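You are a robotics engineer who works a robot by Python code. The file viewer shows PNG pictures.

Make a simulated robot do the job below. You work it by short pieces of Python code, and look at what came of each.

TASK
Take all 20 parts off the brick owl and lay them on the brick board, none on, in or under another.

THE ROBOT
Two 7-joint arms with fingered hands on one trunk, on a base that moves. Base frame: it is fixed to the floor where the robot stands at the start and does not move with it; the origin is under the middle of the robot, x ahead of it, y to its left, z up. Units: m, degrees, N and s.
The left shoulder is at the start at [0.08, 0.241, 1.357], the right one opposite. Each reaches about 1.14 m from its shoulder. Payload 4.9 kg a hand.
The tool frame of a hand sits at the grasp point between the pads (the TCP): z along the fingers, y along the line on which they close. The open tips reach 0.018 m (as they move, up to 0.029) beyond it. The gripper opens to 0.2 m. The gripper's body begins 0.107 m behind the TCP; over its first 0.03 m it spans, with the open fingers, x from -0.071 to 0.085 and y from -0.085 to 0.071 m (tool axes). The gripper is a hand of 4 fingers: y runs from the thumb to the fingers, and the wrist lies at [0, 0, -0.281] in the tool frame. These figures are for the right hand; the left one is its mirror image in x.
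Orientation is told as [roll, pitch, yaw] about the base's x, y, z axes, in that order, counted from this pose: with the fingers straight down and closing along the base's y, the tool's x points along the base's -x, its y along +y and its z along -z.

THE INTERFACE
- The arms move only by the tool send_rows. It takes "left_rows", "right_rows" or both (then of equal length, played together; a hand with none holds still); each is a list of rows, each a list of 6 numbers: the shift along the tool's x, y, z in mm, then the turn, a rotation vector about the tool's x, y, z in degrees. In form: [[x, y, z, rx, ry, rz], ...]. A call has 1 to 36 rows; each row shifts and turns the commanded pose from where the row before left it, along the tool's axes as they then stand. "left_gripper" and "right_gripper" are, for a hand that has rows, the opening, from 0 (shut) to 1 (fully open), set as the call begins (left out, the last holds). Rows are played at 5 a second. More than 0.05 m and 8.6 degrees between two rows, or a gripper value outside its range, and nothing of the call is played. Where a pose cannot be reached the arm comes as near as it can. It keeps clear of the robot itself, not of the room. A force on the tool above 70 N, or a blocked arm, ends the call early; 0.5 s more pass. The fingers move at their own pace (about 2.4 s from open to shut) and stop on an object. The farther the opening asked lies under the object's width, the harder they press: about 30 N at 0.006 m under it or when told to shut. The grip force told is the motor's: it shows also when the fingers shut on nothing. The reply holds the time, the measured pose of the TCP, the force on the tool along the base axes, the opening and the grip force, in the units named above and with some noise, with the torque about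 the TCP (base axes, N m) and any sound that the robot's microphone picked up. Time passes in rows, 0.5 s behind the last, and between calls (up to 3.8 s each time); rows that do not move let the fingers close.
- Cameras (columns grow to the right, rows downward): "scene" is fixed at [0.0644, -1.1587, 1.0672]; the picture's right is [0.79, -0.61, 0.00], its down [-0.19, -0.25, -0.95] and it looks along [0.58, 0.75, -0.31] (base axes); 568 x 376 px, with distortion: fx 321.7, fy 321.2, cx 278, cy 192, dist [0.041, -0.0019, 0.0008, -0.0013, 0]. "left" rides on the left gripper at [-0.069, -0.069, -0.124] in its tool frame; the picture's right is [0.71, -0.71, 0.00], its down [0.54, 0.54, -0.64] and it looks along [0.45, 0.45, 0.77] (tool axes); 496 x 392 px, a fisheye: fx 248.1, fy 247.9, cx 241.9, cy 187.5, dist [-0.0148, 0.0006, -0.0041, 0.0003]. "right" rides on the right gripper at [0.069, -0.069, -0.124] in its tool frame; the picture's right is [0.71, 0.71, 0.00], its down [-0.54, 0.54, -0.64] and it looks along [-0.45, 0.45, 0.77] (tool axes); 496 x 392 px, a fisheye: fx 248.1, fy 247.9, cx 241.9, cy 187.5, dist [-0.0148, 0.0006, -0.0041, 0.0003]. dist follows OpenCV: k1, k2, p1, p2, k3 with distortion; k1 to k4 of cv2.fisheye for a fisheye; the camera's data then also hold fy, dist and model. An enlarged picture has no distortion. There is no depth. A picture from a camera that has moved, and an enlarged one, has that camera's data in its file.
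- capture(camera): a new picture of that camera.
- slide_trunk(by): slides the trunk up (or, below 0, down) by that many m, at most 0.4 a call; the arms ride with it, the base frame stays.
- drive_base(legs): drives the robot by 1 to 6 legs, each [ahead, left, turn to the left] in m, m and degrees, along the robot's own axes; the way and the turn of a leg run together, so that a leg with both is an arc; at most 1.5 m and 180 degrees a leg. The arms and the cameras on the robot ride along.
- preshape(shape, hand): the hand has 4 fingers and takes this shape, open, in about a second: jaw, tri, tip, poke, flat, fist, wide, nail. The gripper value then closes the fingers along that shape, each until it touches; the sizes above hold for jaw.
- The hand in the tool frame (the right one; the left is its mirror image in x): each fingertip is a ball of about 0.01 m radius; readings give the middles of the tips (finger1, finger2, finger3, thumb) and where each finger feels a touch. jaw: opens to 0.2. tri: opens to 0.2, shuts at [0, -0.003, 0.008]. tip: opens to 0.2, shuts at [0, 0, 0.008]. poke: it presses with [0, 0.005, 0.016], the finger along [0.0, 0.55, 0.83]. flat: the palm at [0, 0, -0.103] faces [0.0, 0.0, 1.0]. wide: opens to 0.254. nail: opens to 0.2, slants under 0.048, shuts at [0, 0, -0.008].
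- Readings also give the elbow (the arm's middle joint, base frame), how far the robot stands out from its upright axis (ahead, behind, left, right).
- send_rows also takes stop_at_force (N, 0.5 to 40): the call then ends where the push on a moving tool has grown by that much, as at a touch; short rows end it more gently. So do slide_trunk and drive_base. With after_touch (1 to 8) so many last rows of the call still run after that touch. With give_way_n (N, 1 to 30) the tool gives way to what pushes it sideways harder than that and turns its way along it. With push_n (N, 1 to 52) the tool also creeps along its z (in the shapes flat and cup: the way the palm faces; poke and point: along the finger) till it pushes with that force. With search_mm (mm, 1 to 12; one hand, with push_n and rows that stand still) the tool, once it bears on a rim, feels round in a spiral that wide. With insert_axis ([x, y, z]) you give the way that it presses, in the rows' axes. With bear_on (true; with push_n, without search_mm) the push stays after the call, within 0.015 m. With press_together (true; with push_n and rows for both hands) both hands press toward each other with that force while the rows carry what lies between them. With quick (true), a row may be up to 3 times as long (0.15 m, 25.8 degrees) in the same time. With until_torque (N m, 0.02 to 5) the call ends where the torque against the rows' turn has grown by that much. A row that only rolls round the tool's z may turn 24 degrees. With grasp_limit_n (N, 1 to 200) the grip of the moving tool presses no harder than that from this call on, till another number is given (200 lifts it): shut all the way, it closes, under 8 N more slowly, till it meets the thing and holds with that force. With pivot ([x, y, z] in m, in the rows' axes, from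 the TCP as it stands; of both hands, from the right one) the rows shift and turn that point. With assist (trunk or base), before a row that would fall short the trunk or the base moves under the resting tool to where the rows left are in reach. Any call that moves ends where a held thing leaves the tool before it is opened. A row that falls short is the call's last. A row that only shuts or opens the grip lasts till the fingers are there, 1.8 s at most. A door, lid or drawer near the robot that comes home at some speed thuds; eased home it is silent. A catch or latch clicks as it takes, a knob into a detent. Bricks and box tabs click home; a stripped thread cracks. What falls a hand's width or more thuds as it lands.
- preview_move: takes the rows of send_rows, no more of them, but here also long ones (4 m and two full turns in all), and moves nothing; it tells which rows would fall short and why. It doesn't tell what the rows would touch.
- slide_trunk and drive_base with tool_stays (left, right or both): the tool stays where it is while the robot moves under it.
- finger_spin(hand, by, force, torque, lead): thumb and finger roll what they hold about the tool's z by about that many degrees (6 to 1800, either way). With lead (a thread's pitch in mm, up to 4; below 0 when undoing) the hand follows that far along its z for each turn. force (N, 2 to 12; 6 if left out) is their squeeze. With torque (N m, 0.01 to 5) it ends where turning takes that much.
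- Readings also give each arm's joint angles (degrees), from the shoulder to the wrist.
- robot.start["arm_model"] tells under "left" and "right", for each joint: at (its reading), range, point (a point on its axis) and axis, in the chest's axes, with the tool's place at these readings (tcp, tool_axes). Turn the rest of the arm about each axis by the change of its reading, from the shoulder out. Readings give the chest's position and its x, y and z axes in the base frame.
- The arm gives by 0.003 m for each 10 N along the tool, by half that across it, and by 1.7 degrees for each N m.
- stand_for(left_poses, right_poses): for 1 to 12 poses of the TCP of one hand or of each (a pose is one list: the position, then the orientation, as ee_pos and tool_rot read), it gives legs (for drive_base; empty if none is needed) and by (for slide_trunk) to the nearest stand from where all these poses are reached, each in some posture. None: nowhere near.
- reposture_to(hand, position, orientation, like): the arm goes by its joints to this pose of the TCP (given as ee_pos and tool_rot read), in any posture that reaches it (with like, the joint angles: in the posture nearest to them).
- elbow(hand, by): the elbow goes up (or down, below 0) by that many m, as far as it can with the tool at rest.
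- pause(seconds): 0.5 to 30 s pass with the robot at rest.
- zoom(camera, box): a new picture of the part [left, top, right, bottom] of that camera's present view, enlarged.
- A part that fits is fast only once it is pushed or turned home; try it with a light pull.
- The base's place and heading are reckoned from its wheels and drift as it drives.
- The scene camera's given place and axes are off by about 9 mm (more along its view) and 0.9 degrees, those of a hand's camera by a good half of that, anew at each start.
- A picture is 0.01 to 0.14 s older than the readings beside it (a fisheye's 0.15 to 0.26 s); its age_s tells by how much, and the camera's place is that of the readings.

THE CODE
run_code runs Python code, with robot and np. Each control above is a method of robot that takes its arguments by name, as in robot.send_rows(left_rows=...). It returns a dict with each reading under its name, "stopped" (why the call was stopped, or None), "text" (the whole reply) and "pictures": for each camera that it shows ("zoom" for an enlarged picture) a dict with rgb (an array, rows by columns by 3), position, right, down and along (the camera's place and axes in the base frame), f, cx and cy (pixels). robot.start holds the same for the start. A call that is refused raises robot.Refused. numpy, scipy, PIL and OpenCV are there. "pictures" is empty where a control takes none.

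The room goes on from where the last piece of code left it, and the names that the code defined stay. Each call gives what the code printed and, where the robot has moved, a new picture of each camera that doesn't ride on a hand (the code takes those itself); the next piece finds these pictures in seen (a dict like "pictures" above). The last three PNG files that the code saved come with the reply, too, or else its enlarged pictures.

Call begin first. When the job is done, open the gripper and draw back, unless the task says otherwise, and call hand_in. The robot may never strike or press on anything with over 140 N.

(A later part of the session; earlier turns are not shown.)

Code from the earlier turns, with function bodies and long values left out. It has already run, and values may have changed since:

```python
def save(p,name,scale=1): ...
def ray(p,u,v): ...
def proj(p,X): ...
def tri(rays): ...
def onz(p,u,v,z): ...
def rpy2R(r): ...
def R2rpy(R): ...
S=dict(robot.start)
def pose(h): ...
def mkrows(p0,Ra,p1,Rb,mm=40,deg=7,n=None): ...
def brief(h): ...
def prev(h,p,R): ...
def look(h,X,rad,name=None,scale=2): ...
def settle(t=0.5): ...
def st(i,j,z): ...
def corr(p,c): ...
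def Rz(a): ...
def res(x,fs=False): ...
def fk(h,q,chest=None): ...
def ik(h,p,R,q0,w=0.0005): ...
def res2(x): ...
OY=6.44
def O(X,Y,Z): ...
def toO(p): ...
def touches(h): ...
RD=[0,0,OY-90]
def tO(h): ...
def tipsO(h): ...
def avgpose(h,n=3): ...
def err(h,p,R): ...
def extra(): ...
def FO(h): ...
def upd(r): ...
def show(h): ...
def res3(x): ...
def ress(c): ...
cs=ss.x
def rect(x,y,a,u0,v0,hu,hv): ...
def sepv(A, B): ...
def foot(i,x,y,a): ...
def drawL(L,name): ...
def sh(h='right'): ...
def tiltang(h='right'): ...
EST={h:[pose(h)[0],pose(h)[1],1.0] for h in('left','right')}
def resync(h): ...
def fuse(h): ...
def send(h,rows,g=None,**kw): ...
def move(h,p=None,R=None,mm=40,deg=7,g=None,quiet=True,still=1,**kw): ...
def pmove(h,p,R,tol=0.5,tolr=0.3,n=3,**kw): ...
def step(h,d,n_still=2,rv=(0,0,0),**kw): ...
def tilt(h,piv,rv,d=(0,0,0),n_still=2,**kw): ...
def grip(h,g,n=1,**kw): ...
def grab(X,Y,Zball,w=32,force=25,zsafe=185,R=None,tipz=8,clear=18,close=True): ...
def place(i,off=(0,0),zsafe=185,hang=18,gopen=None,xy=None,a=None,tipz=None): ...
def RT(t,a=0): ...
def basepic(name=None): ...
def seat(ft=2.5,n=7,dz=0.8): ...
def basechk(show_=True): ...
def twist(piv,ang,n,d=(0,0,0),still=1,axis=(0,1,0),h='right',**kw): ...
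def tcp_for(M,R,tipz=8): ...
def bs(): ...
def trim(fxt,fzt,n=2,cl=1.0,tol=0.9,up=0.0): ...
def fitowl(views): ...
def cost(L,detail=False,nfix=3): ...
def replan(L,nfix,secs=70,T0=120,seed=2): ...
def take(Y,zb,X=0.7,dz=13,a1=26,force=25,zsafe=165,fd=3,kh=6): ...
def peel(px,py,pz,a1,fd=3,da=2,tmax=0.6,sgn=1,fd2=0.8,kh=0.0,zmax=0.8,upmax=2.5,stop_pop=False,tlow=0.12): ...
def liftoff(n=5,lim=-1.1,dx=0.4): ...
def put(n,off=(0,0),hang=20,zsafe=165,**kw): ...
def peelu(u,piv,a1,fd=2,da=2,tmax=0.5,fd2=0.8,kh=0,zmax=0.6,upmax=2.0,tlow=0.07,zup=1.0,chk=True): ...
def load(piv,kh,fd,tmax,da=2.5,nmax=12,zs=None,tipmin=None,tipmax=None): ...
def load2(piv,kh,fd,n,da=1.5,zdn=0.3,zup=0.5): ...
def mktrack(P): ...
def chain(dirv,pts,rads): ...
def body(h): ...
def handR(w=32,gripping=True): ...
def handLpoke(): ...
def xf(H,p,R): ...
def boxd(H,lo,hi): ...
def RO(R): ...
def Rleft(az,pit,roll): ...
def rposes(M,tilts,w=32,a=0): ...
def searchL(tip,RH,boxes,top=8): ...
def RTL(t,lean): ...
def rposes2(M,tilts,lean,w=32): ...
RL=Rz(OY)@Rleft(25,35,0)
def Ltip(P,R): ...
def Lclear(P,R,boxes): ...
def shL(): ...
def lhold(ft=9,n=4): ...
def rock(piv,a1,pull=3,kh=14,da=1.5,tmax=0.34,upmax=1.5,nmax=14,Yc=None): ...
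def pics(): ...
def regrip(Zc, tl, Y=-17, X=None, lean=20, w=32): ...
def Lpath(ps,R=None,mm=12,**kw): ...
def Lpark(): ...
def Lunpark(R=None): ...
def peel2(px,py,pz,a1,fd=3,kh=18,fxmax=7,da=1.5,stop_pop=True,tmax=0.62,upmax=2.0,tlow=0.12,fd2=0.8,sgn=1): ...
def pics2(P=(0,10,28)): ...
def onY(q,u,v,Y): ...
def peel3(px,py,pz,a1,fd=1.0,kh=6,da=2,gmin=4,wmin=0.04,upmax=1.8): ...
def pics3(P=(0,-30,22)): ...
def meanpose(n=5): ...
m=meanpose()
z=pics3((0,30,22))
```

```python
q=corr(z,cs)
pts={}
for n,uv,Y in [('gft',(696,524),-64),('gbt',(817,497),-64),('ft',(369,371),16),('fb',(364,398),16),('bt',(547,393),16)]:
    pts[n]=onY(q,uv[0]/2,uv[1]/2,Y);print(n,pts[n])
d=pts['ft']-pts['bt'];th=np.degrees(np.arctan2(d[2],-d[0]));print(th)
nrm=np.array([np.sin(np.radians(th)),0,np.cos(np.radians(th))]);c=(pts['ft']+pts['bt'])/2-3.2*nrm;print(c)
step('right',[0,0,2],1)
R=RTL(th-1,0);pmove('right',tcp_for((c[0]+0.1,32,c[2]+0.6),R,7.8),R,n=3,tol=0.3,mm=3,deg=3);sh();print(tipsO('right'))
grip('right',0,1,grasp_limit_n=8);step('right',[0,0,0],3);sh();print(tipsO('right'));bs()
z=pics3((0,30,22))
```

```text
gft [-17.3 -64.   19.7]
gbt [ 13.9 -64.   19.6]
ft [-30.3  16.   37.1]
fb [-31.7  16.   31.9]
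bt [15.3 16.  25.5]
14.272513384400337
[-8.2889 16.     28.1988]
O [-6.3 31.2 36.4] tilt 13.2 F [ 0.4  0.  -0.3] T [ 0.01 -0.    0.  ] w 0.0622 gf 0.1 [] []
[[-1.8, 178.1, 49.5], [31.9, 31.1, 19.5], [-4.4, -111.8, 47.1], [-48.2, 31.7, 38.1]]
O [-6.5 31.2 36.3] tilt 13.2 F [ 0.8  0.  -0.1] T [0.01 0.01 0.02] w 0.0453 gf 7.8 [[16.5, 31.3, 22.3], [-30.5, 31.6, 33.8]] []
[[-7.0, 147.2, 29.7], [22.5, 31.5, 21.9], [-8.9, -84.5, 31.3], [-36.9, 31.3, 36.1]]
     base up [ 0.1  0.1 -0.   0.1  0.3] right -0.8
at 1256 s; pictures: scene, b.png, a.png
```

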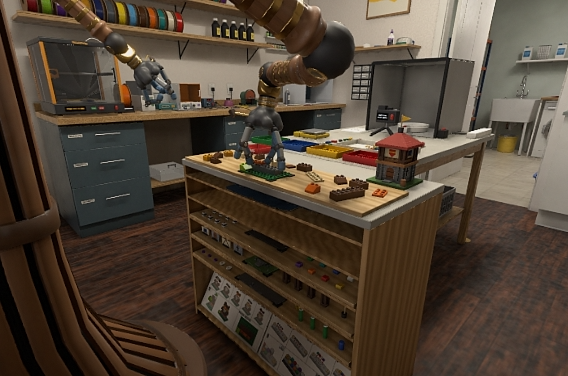

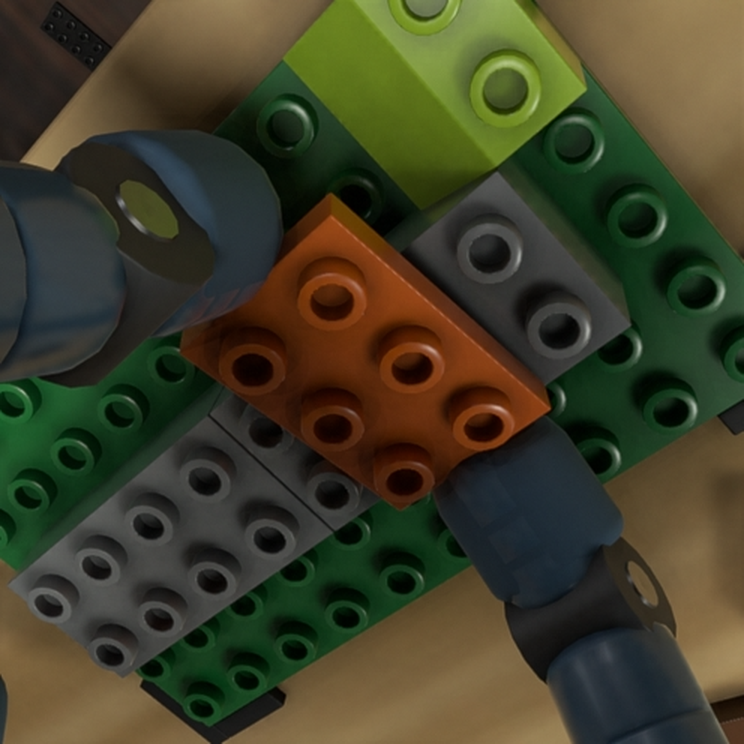

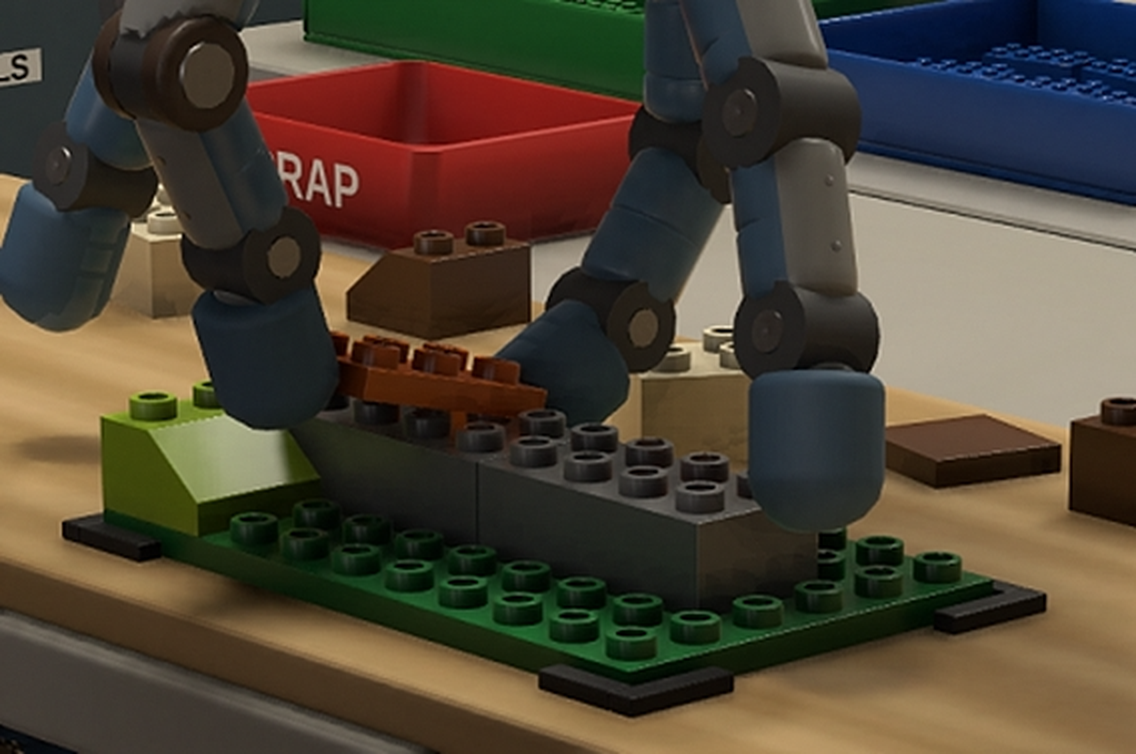

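```python
ok=peel3(15.3,32,19.6,28,fd=1.0,kh=6,da=2,gmin=4,wmin=0.04)
if ok: ok=liftoff(n=4,lim=-0.9)
z=pics3((0,30,22))
```

```text
15.3 F [ 0.2 -0.1  0. ] T [ 0.03 -0.03 -0.03] gf 8.0 w 0.0454 tz [(16.8, 22.7), (-29.6, 35.9)] up [-0.1 -0.  -0.  -0.  -0. ]
 17.3 F [0.2 0.1 0.6] T [ 0.01 -0.05  0.01] gf 7.9 w 0.0454 tz [(16.3, 23.1), (-29.1, 36.4)] up [-0.1 -0.  -0.  -0.  -0. ]
 19.3 F [-0.4 -0.5  0.5] T [-0.   -0.04  0.03] gf 7.9 w 0.0454 tz [(17.4, 21.5), (-28.2, 37.5)] up [-0. -0. -0. -0. -0.]
 21.1 F [ 0.2 -0.  -0.3] T [-0.01 -0.01  0.06] gf 7.9 w 0.0453 tz [(16.1, 22.1), (-27.8, 39.1)] up [-0. -0. -0. -0. -0.]
 23.1 F [ 0.6 -0.6  0.2] T [-0.02  0.    0.  ] gf 7.7 w 0.0453 tz [(16.5, 22.5), (-26.7, 40.9)] up [-0.1 -0.  -0.  -0.  -0. ]
 25.1 F [ 0.8 -0.3  0.8] T [ 0.02 -0.05 -0.02] gf 7.7 w 0.0454 tz [(17.6, 23.7), (-26.3, 43.5)] up [-0. -0. -0. -0. -0.]
 26.9 F [ 0.7 -0.3  0.3] T [0.   0.01 0.02] gf 8.5 w 0.0454 tz [(17.7, 21.1), (-25.4, 42.9)] up [-0. -0. -0. -0. -0.]
 29.0 F [ 0.9 -1.1  0.5] T [ 0.01 -0.02 -0.06] gf 8.0 w 0.0453 tz [(17.7, 20.1), (-23.4, 43.7)] up [-0. -0. -0. -0. -0.]
lift [(-0.1, -0.0), (-0.2, -0.0), (-0.0, -0.0), (0.2, -0.0)]
at 1267 s; pictures: scene, b.png, a.png
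```

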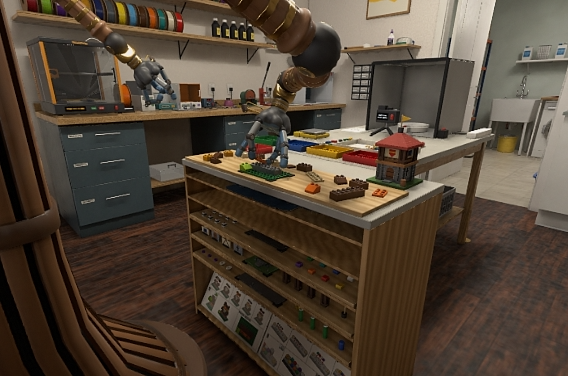

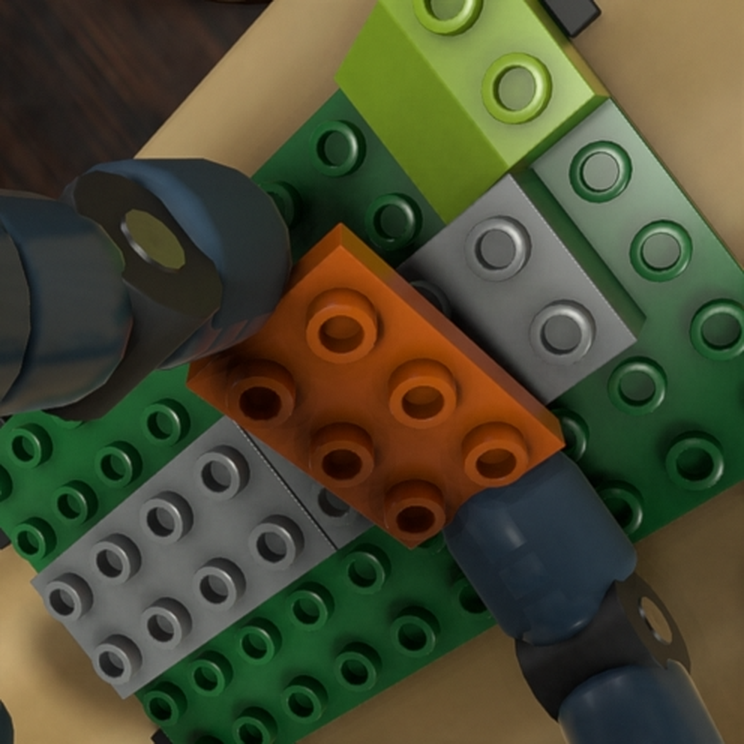

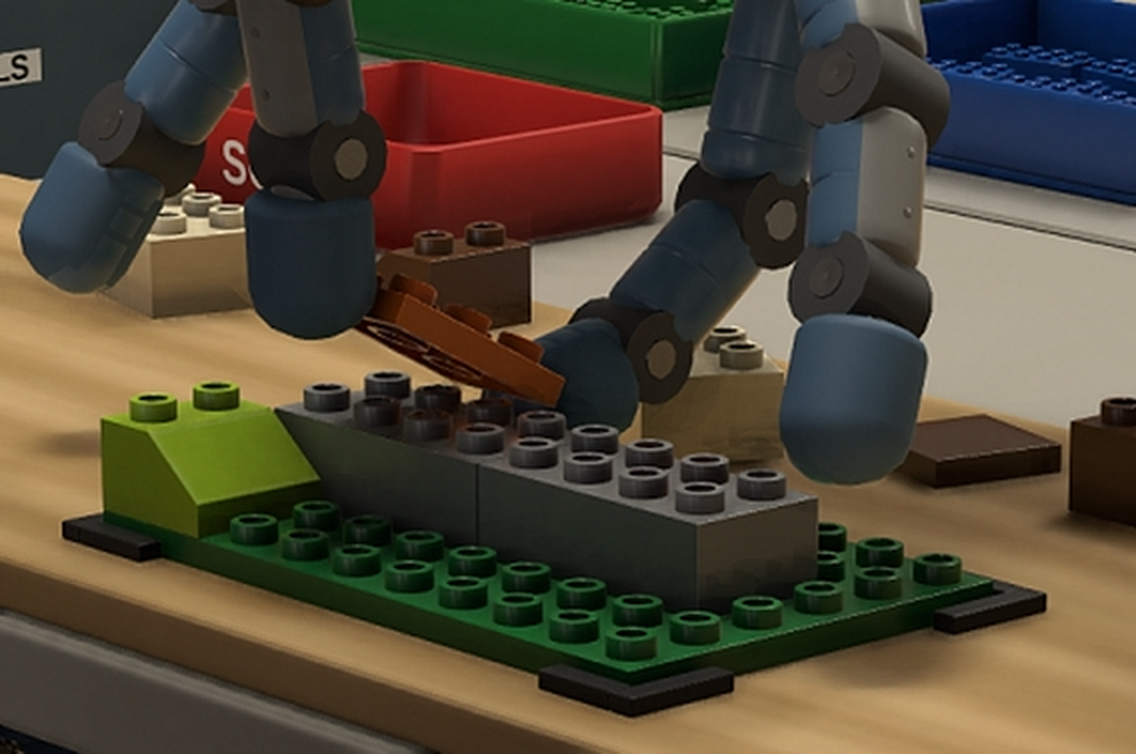

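```python
step('right',[0.5,0,3],1);step('right',[0.5,0,8],1);sh();bs()
r=move('right',O(5,32,100),None,mm=15);r=move('right',O(20,-120,110),RD,mm=25,deg=5);sh()
assert S['right_grip_width']>0.04
put('footL',hang=18,zsafe=110,gopen=0.3,xy=(-18,-380))
z=robot.zoom(camera='scene',box=[290,150,400,225])['pictures']['zoom'];save(z,'a.png',1.5)
```

```text
O [ 2.3 32.4 53.8] tilt 29.0 F [ 0.1 -0.4  0.3] T [-0.02 -0.02 -0.02] w 0.0453 gf 8.1 [[19.9, 31.7, 36.0], [-21.8, 32.2, 58.1]] []
     base up [-0. -0. -0. -0. -0.] right -0.8
O [  18.9 -119.4  109.7] tilt 0.5 F [ 0.2 -0.  -1.2] T [ 0.02 -0.04  0.  ] w 0.045 gf 8.0 [[44.3, -119.5, 102.5], [-3.4, -119.1, 102.7]] []
O [ -17.6 -379.3   12.6] tilt -0.1 F [ 0.5 -0.7  1.4] T [-0.04 -0.05  0.  ] w 0.0438 gf 7.8 [[5.2, -385.0, 5.8], [-46.8, -372.4, -6.4]] ['stopped in row 5 (right hand): the force on the tool changed']
0.0602 []
at 1281 s; pictures: scene, c.png, a.png
```

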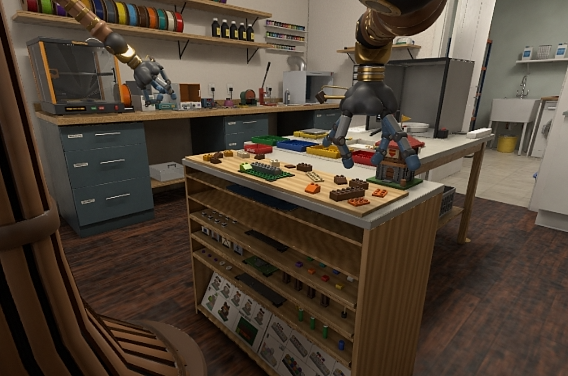

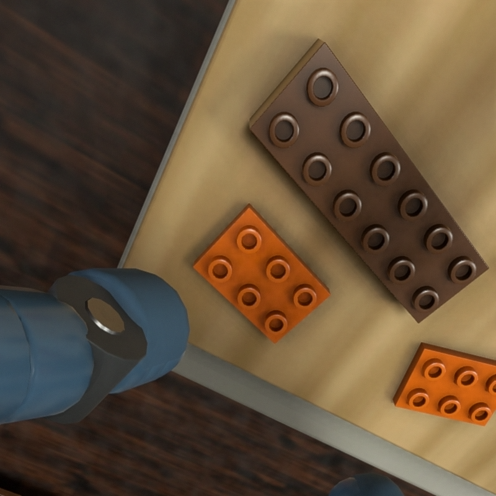

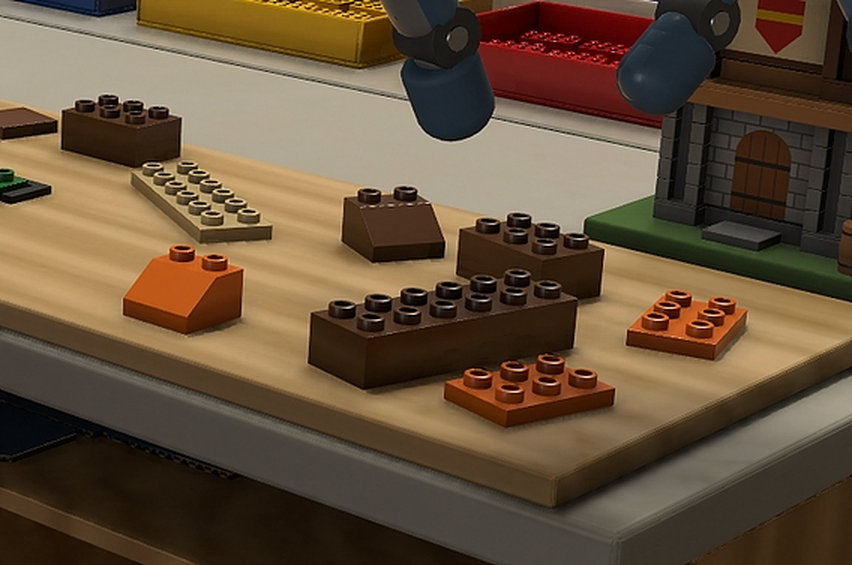

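```python
bxs=[((-16,-64,0),(16,64,23)),((-48,48,0),(-16,80,23)),((-48,-80,-5),(48,80,3.4)),((-55,228,-5),(150,340,18))]
for name,Yp,tips in [('greyR',-32,[(-38,24,14),(-38,16,14),(-32,72,32)]),('greyL',32,[(-38,-24,14),(-38,-40,14),(-38,-8,14),(-32,72,32)]),('greyL',16,[(-32,72,32),(-38,-40,14)])]:
    RH=rposes2((0,Yp,16),[-5,5,15,25],0)
    for tip in tips:
        print(name,Yp,tip,searchL(tip,RH,bxs,top=4))
        H=xf(handLpoke(),np.array(tip,float)-RO(RL)@np.array([0,-1,8.]),RO(RL));print('   RL:',(np.linalg.norm(H[:,None,:3]-RH[None,:,:3],axis=2)-H[:,None,3]-RH[None,:,3]).min().round(1),round(min([boxd(H[3:],*b).min() for b in bxs]+[boxd(H[3:],(-80,-500,-900),(500,500,-5)).min()]),1))
```

```text
greyR -32 (-38, 24, 14) [(np.float64(13.4), np.float64(13.4), np.float64(5.0), 0, 25, 15, np.float64(-0.83)), (np.float64(9.0), np.float64(9.0), np.float64(4.2), 10, 25, 0, np.float64(-0.85)), (np.float64(8.3), np.float64(18.2), np.float64(2.8), 10, 25, 15, np.float64(-0.83)), (np.float64(8.1), np.float64(8.1), np.float64(5.2), 10, 30, 15, np.float64(-0.88))]
   RL: -9.9 4.9
greyR -32 (-38, 16, 14) [(np.float64(9.8), np.float64(9.8), np.float64(5.0), 0, 25, 15, np.float64(-0.83)), (np.float64(8.8), np.float64(8.8), np.float64(4.2), 10, 25, 0, np.float64(-0.85)), (np.float64(8.3), np.float64(11.9), np.float64(2.8), 10, 25, 15, np.float64(-0.83)), (np.float64(6.8), np.float64(10.1), np.float64(2.3), 0, 20, 15, np.float64(-0.78))]
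   RL: -13.3 2.9
greyR -32 (-32, 72, 32) [(np.float64(8.9), np.float64(8.9), np.float64(17.9), 20, 40, -15, np.float64(-0.94)), (np.float64(8.9), np.float64(8.9), np.float64(13.8), 20, 40, 0, np.float64(-0.95)), (np.float64(8.9), np.float64(8.9), np.float64(12.9), 20, 35, -15, np.float64(-0.91)), (np.float64(8.9), np.float64(8.9), np.float64(12.7), 30, 30, -30, np.float64(-0.83))]
   RL: 8.9 6.7
greyL 32 (-38, -24, 14) [(np.float64(16.8), np.float64(16.8), np.float64(7.6), -10, 35, -15, np.float64(-0.91)), (np.float64(15.7), np.float64(19.3), np.float64(5.2), -10, 30, -15, np.float64(-0.88)), (np.float64(13.7), np.float64(13.7), np.float64(10.8), -10, 40, -15, np.float64(-0.94)), (np.float64(13.4), np.float64(13.4), np.float64(5.0), 0, 25, -15, np.float64(-0.83))]
   RL: -19.2 2.8
greyL 32 (-38, -40, 14) [(np.float64(22.5), np.float64(22.5), np.float64(7.6), -10, 35, -15, np.float64(-0.91)), (np.float64(21.5), np.float64(21.5), np.float64(8.7), 0, 35, -30, np.float64(-0.87)), (np.float64(16.4), np.float64(18.0), np.float64(5.5), -10, 25, -75, np.float64(-0.48)), (np.float64(15.7), np.float64(24.8), np.float64(5.2), -10, 30, -15, np.float64(-0.88))]
   RL: -23.5 5.4
greyL 32 (-38, -8, 14) [(np.float64(8.9), np.float64(8.9), np.float64(4.2), -10, 25, 0, np.float64(-0.85)), (np.float64(7.7), np.float64(7.7), np.float64(4.3), -10, 25, 90, np.float64(-0.35)), (np.float64(7.2), np.float64(7.2), np.float64(2.8), -10, 25, -15, np.float64(-0.83)), (np.float64(6.6), np.float64(6.6), np.float64(5.2), -10, 30, -15, np.float64(-0.88))]
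   RL: -27.7 2.3
greyL 32 (-32, 72, 32) [(np.float64(5.2), np.float64(5.2), np.float64(4.0), 30, 20, 60, np.float64(-0.54)), (np.float64(3.0), np.float64(3.0), np.float64(3.6), 50, 25, -30, np.float64(-0.78)), (np.float64(2.3), np.float64(2.3), np.float64(3.3), 40, 20, -30, np.float64(-0.73)), (np.float64(1.7), np.float64(1.7), np.float64(3.7), 10, 30, 15, np.float64(-0.88))]
   RL: -25.4 6.7
greyL 16 (-32, 72, 32) [(np.float64(10.7), np.float64(10.7), np.float64(3.7), 20, 20, 60, np.float64(-0.54)), (np.float64(10.0), np.float64(12.9), np.float64(3.3), 40, 20, -30, np.float64(-0.73)), (np.float64(8.6), np.float64(8.6), np.float64(6.9), 40, 25, -30, np.float64(-0.78)), (np.float64(5.5), np.float64(5.5), np.float64(7.7), 20, 25, 60, np.float64(-0.6))]
   RL: -20.4 6.7
greyL 16 (-38, -40, 14) [(np.float64(16.8), np.float64(16.8), np.float64(7.6), -10, 35, -15, np.float64(-0.91)), (np.float64(15.7), np.float64(19.3), np.float64(5.2), -10, 30, -15, np.float64(-0.88)), (np.float64(13.7), np.float64(13.7), np.float64(10.8), -10, 40, -15, np.float64(-0.94)), (np.float64(13.4), np.float64(13.4), np.float64(5.0), 0, 25, -15, np.float64(-0.83))]
   RL: -19.2 5.4
at 1281 s; pictures: none, as the robot has not moved
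```

```python
def hclear(tip,R,RH):
    H=xf(handLpoke(),np.array(tip,float)-RO(R)@np.array([0,-1,8.]),RO(R))
    ch=(np.linalg.norm(H[:,None,:3]-RH[None,:,:3],axis=2)-H[:,None,3]-RH[None,:,3])
    return round(float(ch.min()),1),round(float(ch[3:].min()),1),round(float(min([boxd(H[3:],*b).min() for b in bxs]+[boxd(H[3:],(-80,-500,-900),(500,500,-5)).min()])),1)
RH=rposes2((0,-32,16),[-5,5,15,25],0)
R1=Rz(OY)@Rleft(25,38,-15)
path=[(20,300,200),(-20,220,170),(-60,130,110),(-55,90,70),(-40,75,48),(-33,72,38),(-32,72,32)]
for a,b in zip(path[:-1],path[1:]):
    print(b,[hclear(np.array(a)*(1-s)+np.array(b)*s,R1,RH) for s in (0.33,0.66,1)])
def prevL(ps,R):
    p0,Ra=pose('left');rows=[]
    for P in ps:
        p=Ltip(P,R);rows+=mkrows(p0,Ra,p,R,120,20);p0,Ra=p,R
    return robot.preview_move(left_rows=[[float(x) for x in r] for r in rows])['text'][:300]
print(prevL(path,R1))
```

```text
(-20, 220, 170) [(155.7, 155.7, 138.9), (129.4, 129.4, 131.7), (103.8, 103.8, 124.5)]
(-60, 130, 110) [(72.8, 72.8, 112.0), (42.8, 42.8, 108.9), (17.9, 17.9, 95.0)]
(-55, 90, 70) [(8.3, 8.3, 82.6), (5.9, 5.9, 70.5), (11.6, 11.6, 58.5)]
(-40, 75, 48) [(14.8, 14.8, 49.8), (17.9, 18.2, 41.0), (13.2, 17.0, 32.0)]
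(-33, 72, 38) [(11.6, 14.7, 28.0), (10.3, 12.7, 24.0), (8.6, 10.6, 19.9)]
(-32, 72, 32) [(8.5, 10.2, 18.2), (8.7, 10.0, 16.6), (8.9, 9.8, 15.1)]
every row is in reach
left fingertips at the last pose, as now bent (base frame): [[0.591, -0.19, 0.852], [0.563, -0.225, 0.833], [0.581, -0.256, 0.865], [0.621, -0.235, 0.83]]
at 1281 s; pictures: scene
```

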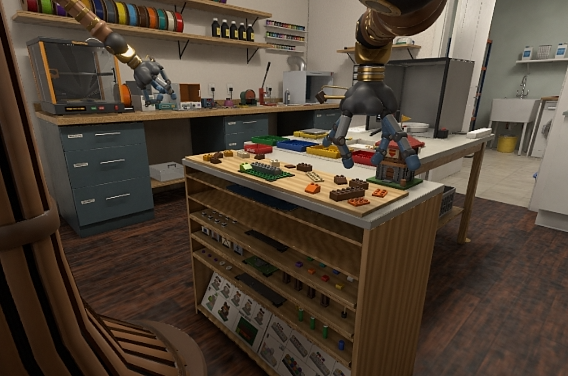

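```python
move('right',O(0,-200,115),RD,mm=30)
grab(-0.8,-32,15.9,force=28,zsafe=100,R=RT(-2),clear=12);seat(1.2,dz=0.5);bs();print(tipsO('right'))
path=[(20,300,200),(-25,225,165),(-72,140,108),(-68,92,68),(-44,75,48)]
for a,b in zip(path[:-1],path[1:]):
    print(b,[hclear(np.array(a)*(1-s)+np.array(b)*s,R1,RH) for s in (0.33,0.66,1)])
print(prevL(path,R1))
z=pics3((0,-30,15))
```

```text
O [ -0.5 -31.7  24.4] tilt -2.4 F [ 2.7 -0.4 -0. ] T [-0.   -0.03  0.02] w 0.0244 gf 27.8 [[14.8, -31.0, 16.0], [-17.5, -31.5, 17.6]] []
O [  0.5 -32.6  23.4] tilt -2.3 F [ 2.8 -0.4  1.9] T [ 0.01 -0.02  0.01] w 0.0242 gf 28.2 [[15.0, -32.5, 15.3], [-15.8, -33.3, 16.9]] []
     base up [-0. -0. -0. -0. -0.] right -0.9
[[0.0, 82.9, 18.0], [17.4, -32.6, 16.8], [1.1, -148.3, 16.5], [-20.5, -32.6, 16.5]]
(-25, 225, 165) [(156.9, 156.9, 137.6), (131.3, 131.3, 129.1), (107.1, 107.1, 121.0)]
(-72, 140, 108) [(78.0, 78.0, 110.3), (52.5, 52.5, 109.2), (33.1, 33.1, 97.5)]
(-68, 92, 68) [(22.3, 22.3, 87.7), (17.9, 17.9, 76.6), (21.6, 21.6, 62.3)]
(-44, 75, 48) [(21.7, 21.7, 52.5), (23.3, 23.3, 43.4), (17.2, 21.0, 34.7)]
every row is in reach
left fingertips at the last pose, as now bent (base frame): [[0.578, -0.188, 0.868], [0.551, -0.223, 0.849], [0.568, -0.254, 0.881], [0.608, -0.233, 0.846]]
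at 1298 s; pictures: scene, b.png, a.png
```

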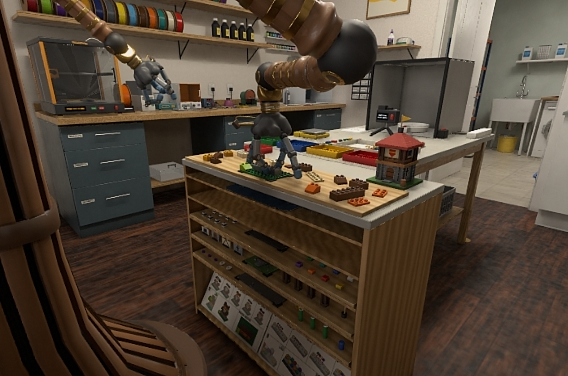

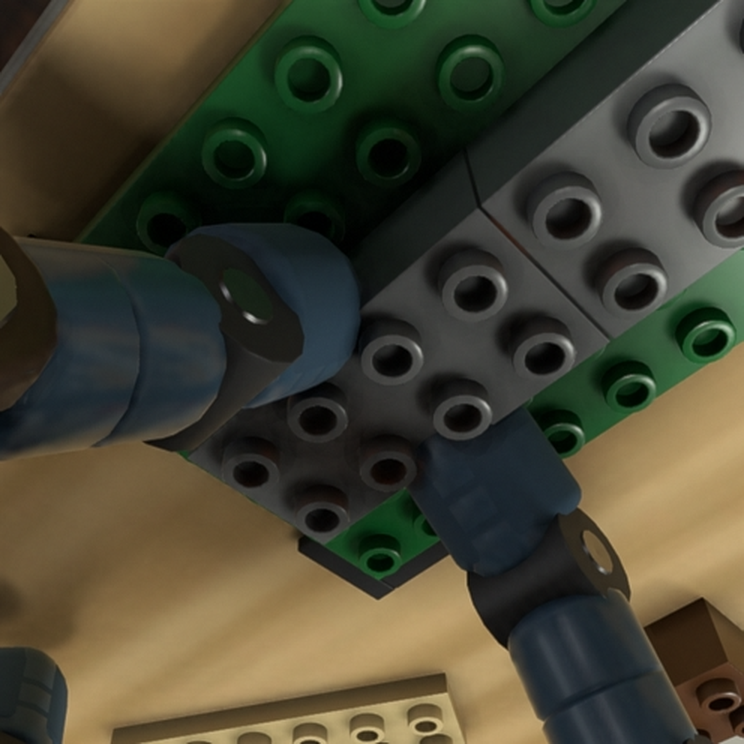

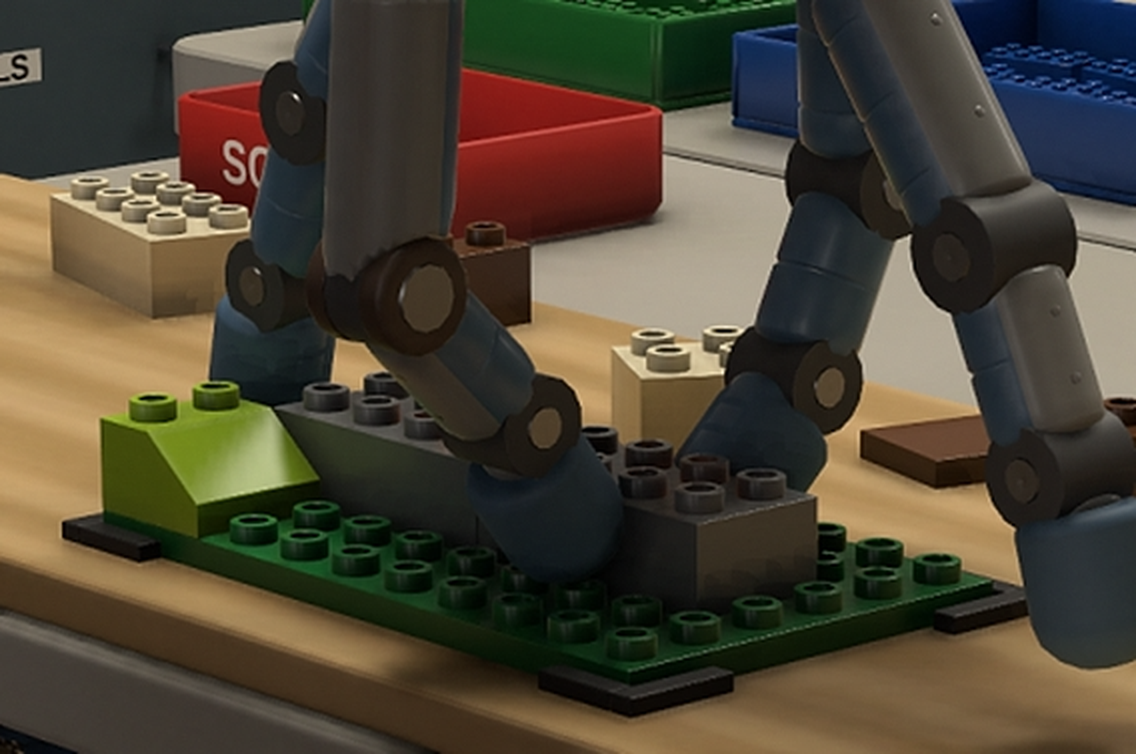

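```python
grip('right',0,1,grasp_limit_n=25);step('right',[0.8,0,0],3);sh();print(tipsO('right'))
Lpath(path[:2],R1,mm=35);Lpath(path[2:4],R1,mm=15)
pmove('left',Ltip(path[3],R1),R1,n=2);shL()
Lpath(path[4:],R1,mm=6,stop_at_force=3)
pmove('left',Ltip((-33,72,40),R1),R1,n=2,mm=4);shL();sh()
r=move('left',Ltip((-33,72,28),R1),R1,mm=1.5,stop_at_force=3,still=0);print(r['stopped']);shL()
lhold(8,5);bs();sh()
z=pics3((-10,20,15))
```

```text
O [  0.7 -32.6  23.4] tilt -2.2 F [ 0.6 -1.3  2.8] T [-0.02 -0.01  0.  ] w 0.024 gf 25.5 [[15.6, -33.2, 15.2], [-16.0, -32.3, 17.4]] []
[[0.0, 83.0, 18.0], [17.6, -32.5, 16.7], [1.5, -148.2, 16.5], [-20.3, -32.5, 16.5]]
L tip [-25.0, 223.4, 163.4] F [ 0.2 -0.2 -0.1] [] []
L tip [-69.0, 90.6, 65.7] F [ 0.2 -0.3  0.4] [] []
L tip [-67.8, 91.4, 67.0] F [-0.   0.1 -0. ] [] []
L tip [-45.9, 74.2, 45.8] F [ 0.2 -0.2  0. ] [] []
L tip [-32.5, 72.7, 39.9] F [ 0.4  0.1 -0.5] [] []
O [  0.4 -32.7  22.7] tilt -2.3 F [ 0.8 -0.2  1.9] T [-0.01  0.01 -0.03] w 0.0242 gf 25.5 [[15.0, -31.3, 16.4], [-17.3, -32.7, 16.4]] []
stopped in row 9 (left hand): the force on the tool changed by as much as was asked; the commanded pose now lies on the row's line, as far along as the tool got
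L tip [-32.9, 70.7, 31.4] F [-0.9  0.3  3.2] [[-22.9, 72.7, 23.8]] ['stopped in row 9 (left hand): the force on the tool changed by as much']
L tip [-33.5, 71.5, 29.3] F [-0.9 -0.6  7.6] [[-24.3, 72.7, 24.0]] []
     base up [-0. -0. -0. -0. -0.] right -0.5
O [  0.8 -32.9  22.9] tilt -2.3 F [0.8 0.8 1. ] T [ 0.    0.01 -0.01] w 0.0242 gf 25.6 [[15.4, -32.6, 16.7], [-17.1, -31.9, 16.1]] []
at 1316 s; pictures: scene, b.png, a.png
```

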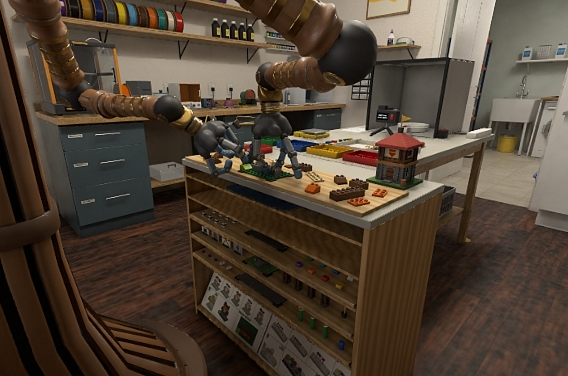

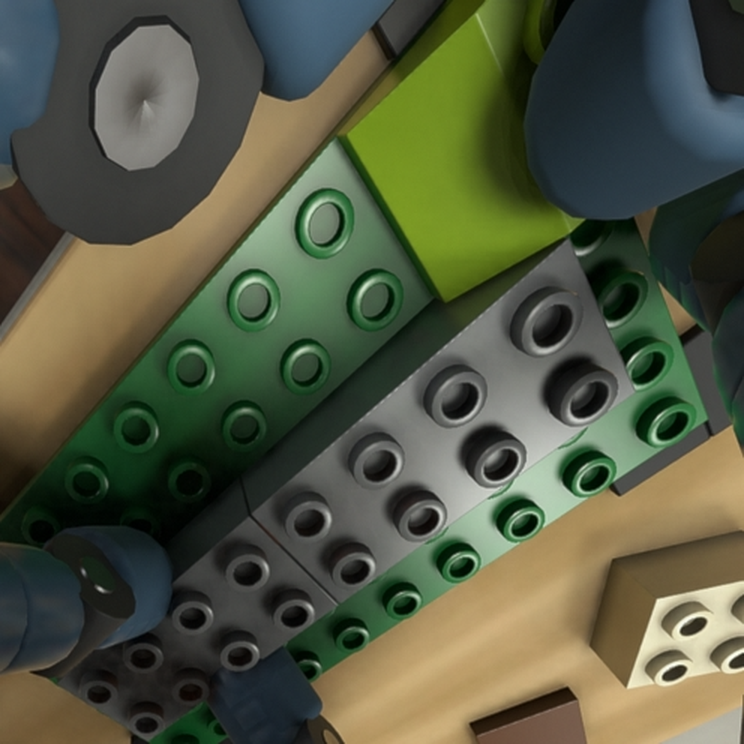

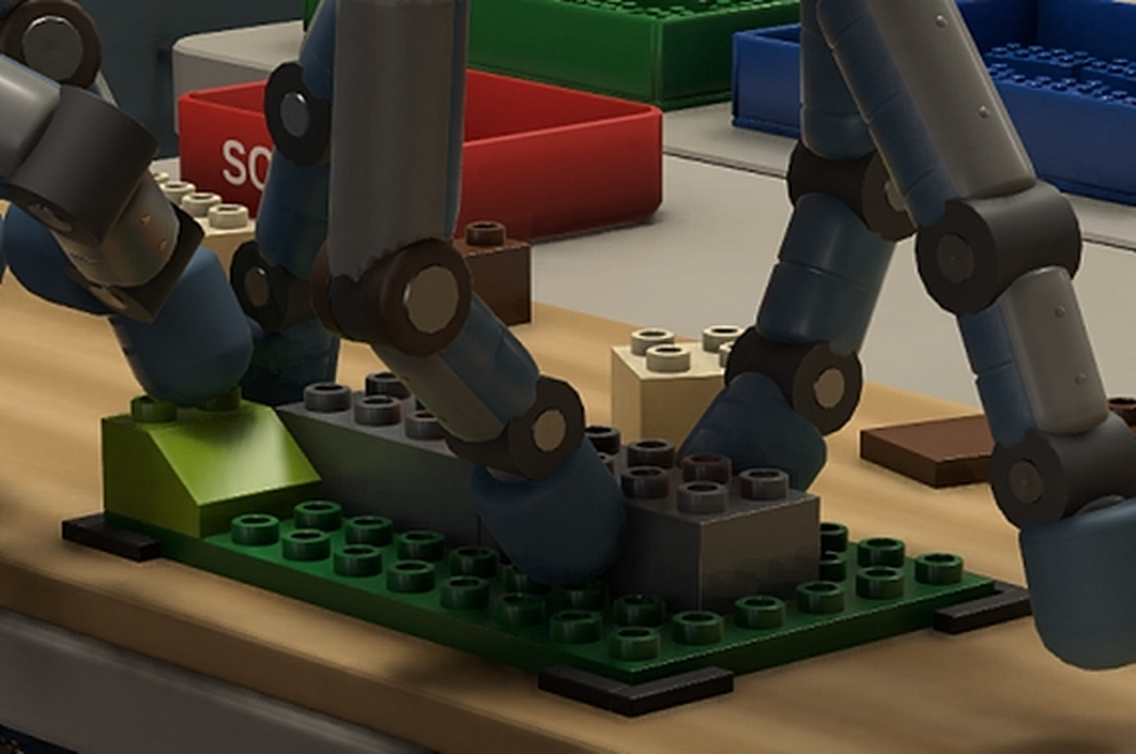

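```python
def peel4(px,py,pz,a1,fd=1.5,kh=0,da=1.5,gmin=12,wmin=0.019,upmax=1.8,tmax=0.5,zup=0.8):
    while tiltang()<a1-0.7:
        f,t=FO('right')
        r=tilt('right',(px,py,pz),(0,da,0),d=(float(np.clip(0.25*(f[0]+t[1]*kh),-.5,.5)),float(np.clip(0.15*f[1],-.3,.3)),float(np.clip((f[2]-fd)*0.3,-0.6,zup))),n_still=3)
        o,_=basechk(False);f,t=FO('right');tp=tipsO('right');tt=[x for x in (tO('right') or []) if x]
        print('%5.1f'%tiltang(),'F',f,'T',t,'gf',S['right_grasp_force'],'w',S['right_grip_width'],'c',[(tp[k][0],tp[k][2]) for k in(1,3)],'t',[x[2] for x in tt],'up',o[:,1].round(1),'L',FO('left')[0][2],*extra())
        if r['stopped'] or S['right_grip_width']<wmin or np.sort(o[:,1])[-2]>upmax or S['right_grasp_force']<gmin or abs(t[1])>tmax: print('ABORT');return False
    return True
ok=peel4(15.5,-32,0.2,14,fd=1.5,kh=2)
z=pics3((0,-30,12))
```

```text
-1.0 F [1.7 0.9 0.1] T [ 0.09 -0.09 -0.05] gf 25.3 w 0.0242 c [(17.9, 17.6), (-20.0, 17.7)] t [16.8, 17.3] up [-0.  -0.  -0.1 -0.  -0. ] L 7.3
  0.3 F [ 0.4 -1.2  0.1] T [-0.05 -0.1   0.01] gf 25.1 w 0.0239 c [(18.8, 15.4), (-19.6, 16.9)] t [15.9, 16.6] up [-0. -0. -0. -0. -0.] L 7.9
  2.2 F [ 0.6 -0.3  0.1] T [ 0.03 -0.07 -0.02] gf 24.9 w 0.0229 c [(19.7, 14.8), (-18.7, 16.9)] t [15.0, 16.5] up [-0. -0. -0. -0. -0.] L 5.9
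  3.3 F [ 2.3 -0.5  0.3] T [ 0.   -0.14 -0.03] gf 25.1 w 0.0229 c [(18.5, 14.9), (-18.3, 17.4)] t [13.7, 16.7] up [-0.  -0.  -0.1 -0.3 -0.3] L 5.0
  5.1 F [ 0.1 -0.5  3.2] T [ 0.04 -0.1  -0.02] gf 25.1 w 0.0229 c [(20.2, 15.3), (-17.7, 16.9)] t [12.5, 17.4] up [-0.  -0.  -0.1 -0.1 -0.1] L 3.6
  6.5 F [ 0.7 -0.4  2.7] T [-0.01 -0.06  0.05] gf 25.1 w 0.0232 c [(18.8, 16.0), (-18.7, 18.7)] t [15.1, 18.5] up [-0.  -0.  -0.1 -0.1 -0.1] L 5.6
  7.9 F [-0.6 -0.7  0.9] T [ 0.02 -0.1   0.01] gf 24.4 w 0.0234 c [(18.7, 14.9), (-18.5, 18.4)] t [13.2, 18.9] up [-0.  -0.  -0.1 -0.1 -0.1] L 4.6
  9.8 F [ 5.9 -0.1 12.4] T [-0.    0.26 -0.01] gf 14.1 w 0.0159 c [(12.4, 29.1), (-1.1, 30.2)] t [22.1] up [-0.1 -0.1 -0.3 -0.3 -0.3] L 3.0
ABORT
at 1325 s; pictures: scene, b.png, a.png
```

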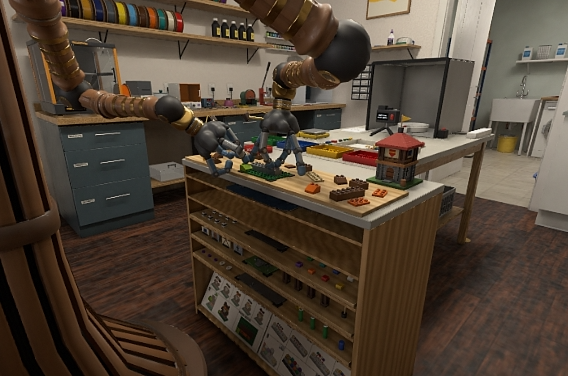

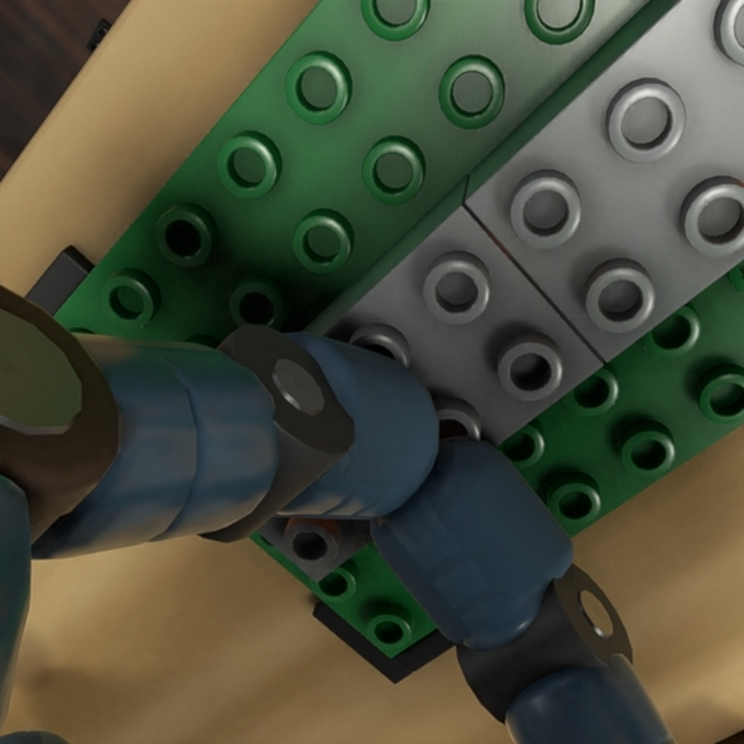

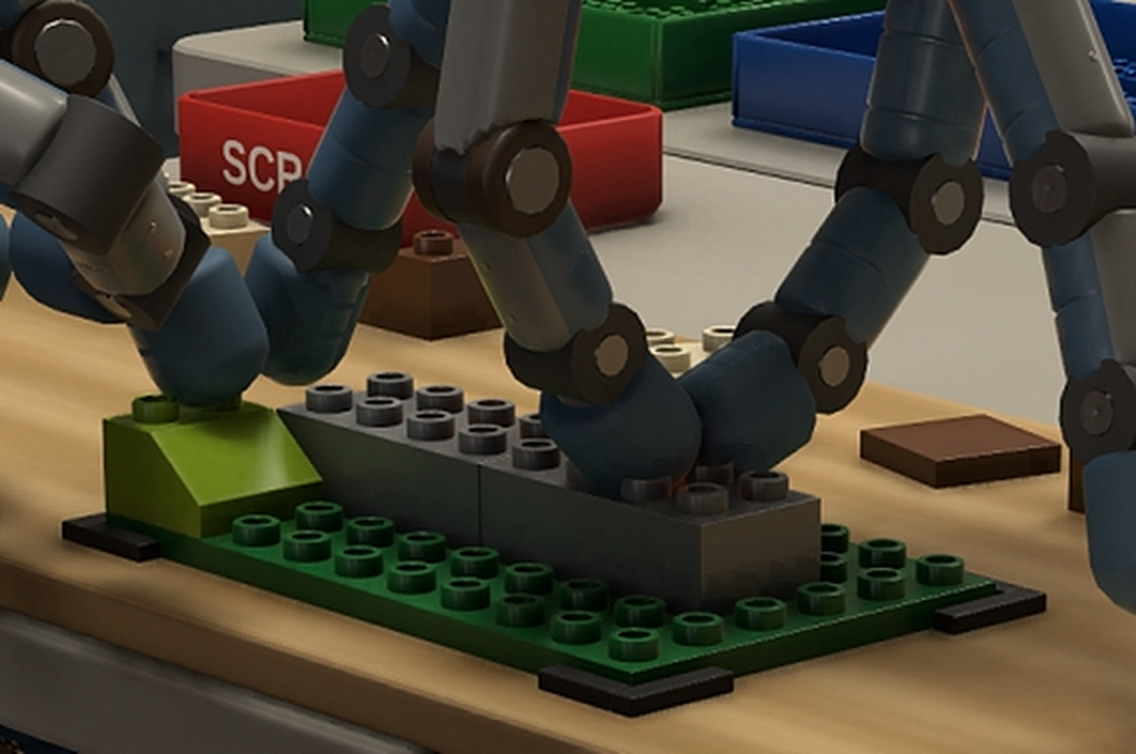

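```python
step('right',[0,0,3],1);step('right',[0,0,6],1);sh();grip('right',46/200,5);sh()
step('left',[0,0,4],1);pmove('left',Ltip((-41,72,38),R1),R1,n=2,mm=4);shL()
r=move('left',Ltip((-41,72,26),R1),R1,mm=1.5,stop_at_force=3,still=0);lhold(8,5);bs()
def gtest(X,Y,Zt,tl,forces=(7,15,25),w0=44):
    grip('right',w0/200,4)
    R=RT(tl);c=toO(EST['right'][0])
    if abs(c[1]-Y)>2 or c[2]>30: pmove('right',O(X,Y,max(c[2],32)),R,n=2,mm=5)
    r=move('right',O(X,Y,Zt),R,mm=2,stop_at_force=3,still=2)
    if not r['stopped']: pmove('right',O(X,Y,Zt),R,n=2,tol=0.3)
    sh();print('  open',S['right_fingertips'][1],S['right_fingertips'][3])
    for F in forces:
        grip('right',0,1,grasp_limit_n=F);step('right',[0,0,0],3);sh();print('  ',S['right_fingertips'][1],S['right_fingertips'][3],S['right_touch'])
gtest(-0.3,-32,23.6,0)
z=pics3((0,-30,12))
```

```text
O [  9.  -31.8  38.3] tilt 9.5 F [ 8.2 -1.6 21. ] T [-0.01 -0.31  0.03] w 0.0071 gf 0.1 [] ['heard: pop']
O [  7.  -31.7  32.3] tilt 9.7 F [ 1.9 -0.2  3.8] T [-0.01 -0.02 -0.01] w 0.0473 gf 0.1 [] ['heard: click']
L tip [-41.4, 72.2, 38.8] F [-0.  -0.1  0.3] [] []
L tip [-42.0, 72.3, 31.8] F [-0.5  0.6  7.6] [[-41.5, 72.5, 24.1]] []
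     base up [-0.1 -0.3 -0.3 -0.3 -0.3] right -0.3
O [ -0.3 -32.7  24.9] tilt 0.0 F [ 0.1 -0.5 -0.1] T [-0.01  0.   -0.01] w 0.0427 gf 0.1 [] []
  open [0.0006, 0.0304, 0.009] [-0.0005, -0.0317, 0.0076]
O [  0.1 -32.   23.5] tilt 0.0 F [ 0.2 -0.6  0. ] T [-0.04 -0.01  0.01] w 0.0225 gf 6.7 [[15.4, -32.5, 15.4], [-16.9, -31.8, 15.4]] []
   [0.0001, 0.0191, 0.0075] [0.0004, -0.0216, 0.0078] [None, [-0.0006, 0.0153, 0.0081], None, [0.0002, -0.017, 0.0081]]
O [  0.1 -31.9  23.3] tilt 0.0 F [ 0.3 -0.3  0.2] T [ 0.04  0.01 -0.01] w 0.0226 gf 15.3 [[14.6, -31.6, 16.4], [-16.9, -31.7, 16.2]] []
   [0.0, 0.0191, 0.0071] [-0.0001, -0.0195, 0.0067] [None, [0.0002, 0.0145, 0.0069], None, [0.0002, -0.017, 0.0071]]
O [  0.  -31.9  23.4] tilt 0.0 F [ 0.2 -0.2  0. ] T [ 0.01 -0.05 -0.01] w 0.0224 gf 24.6 [[14.8, -31.6, 16.6], [-16.4, -31.8, 16.4]] []
   [0.0, 0.0191, 0.0071] [-0.0001, -0.0195, 0.0067] [None, [0.0002, 0.0148, 0.0068], None, [0.0001, -0.0164, 0.007]]
at 1348 s; pictures: scene, b.png, a.png
```

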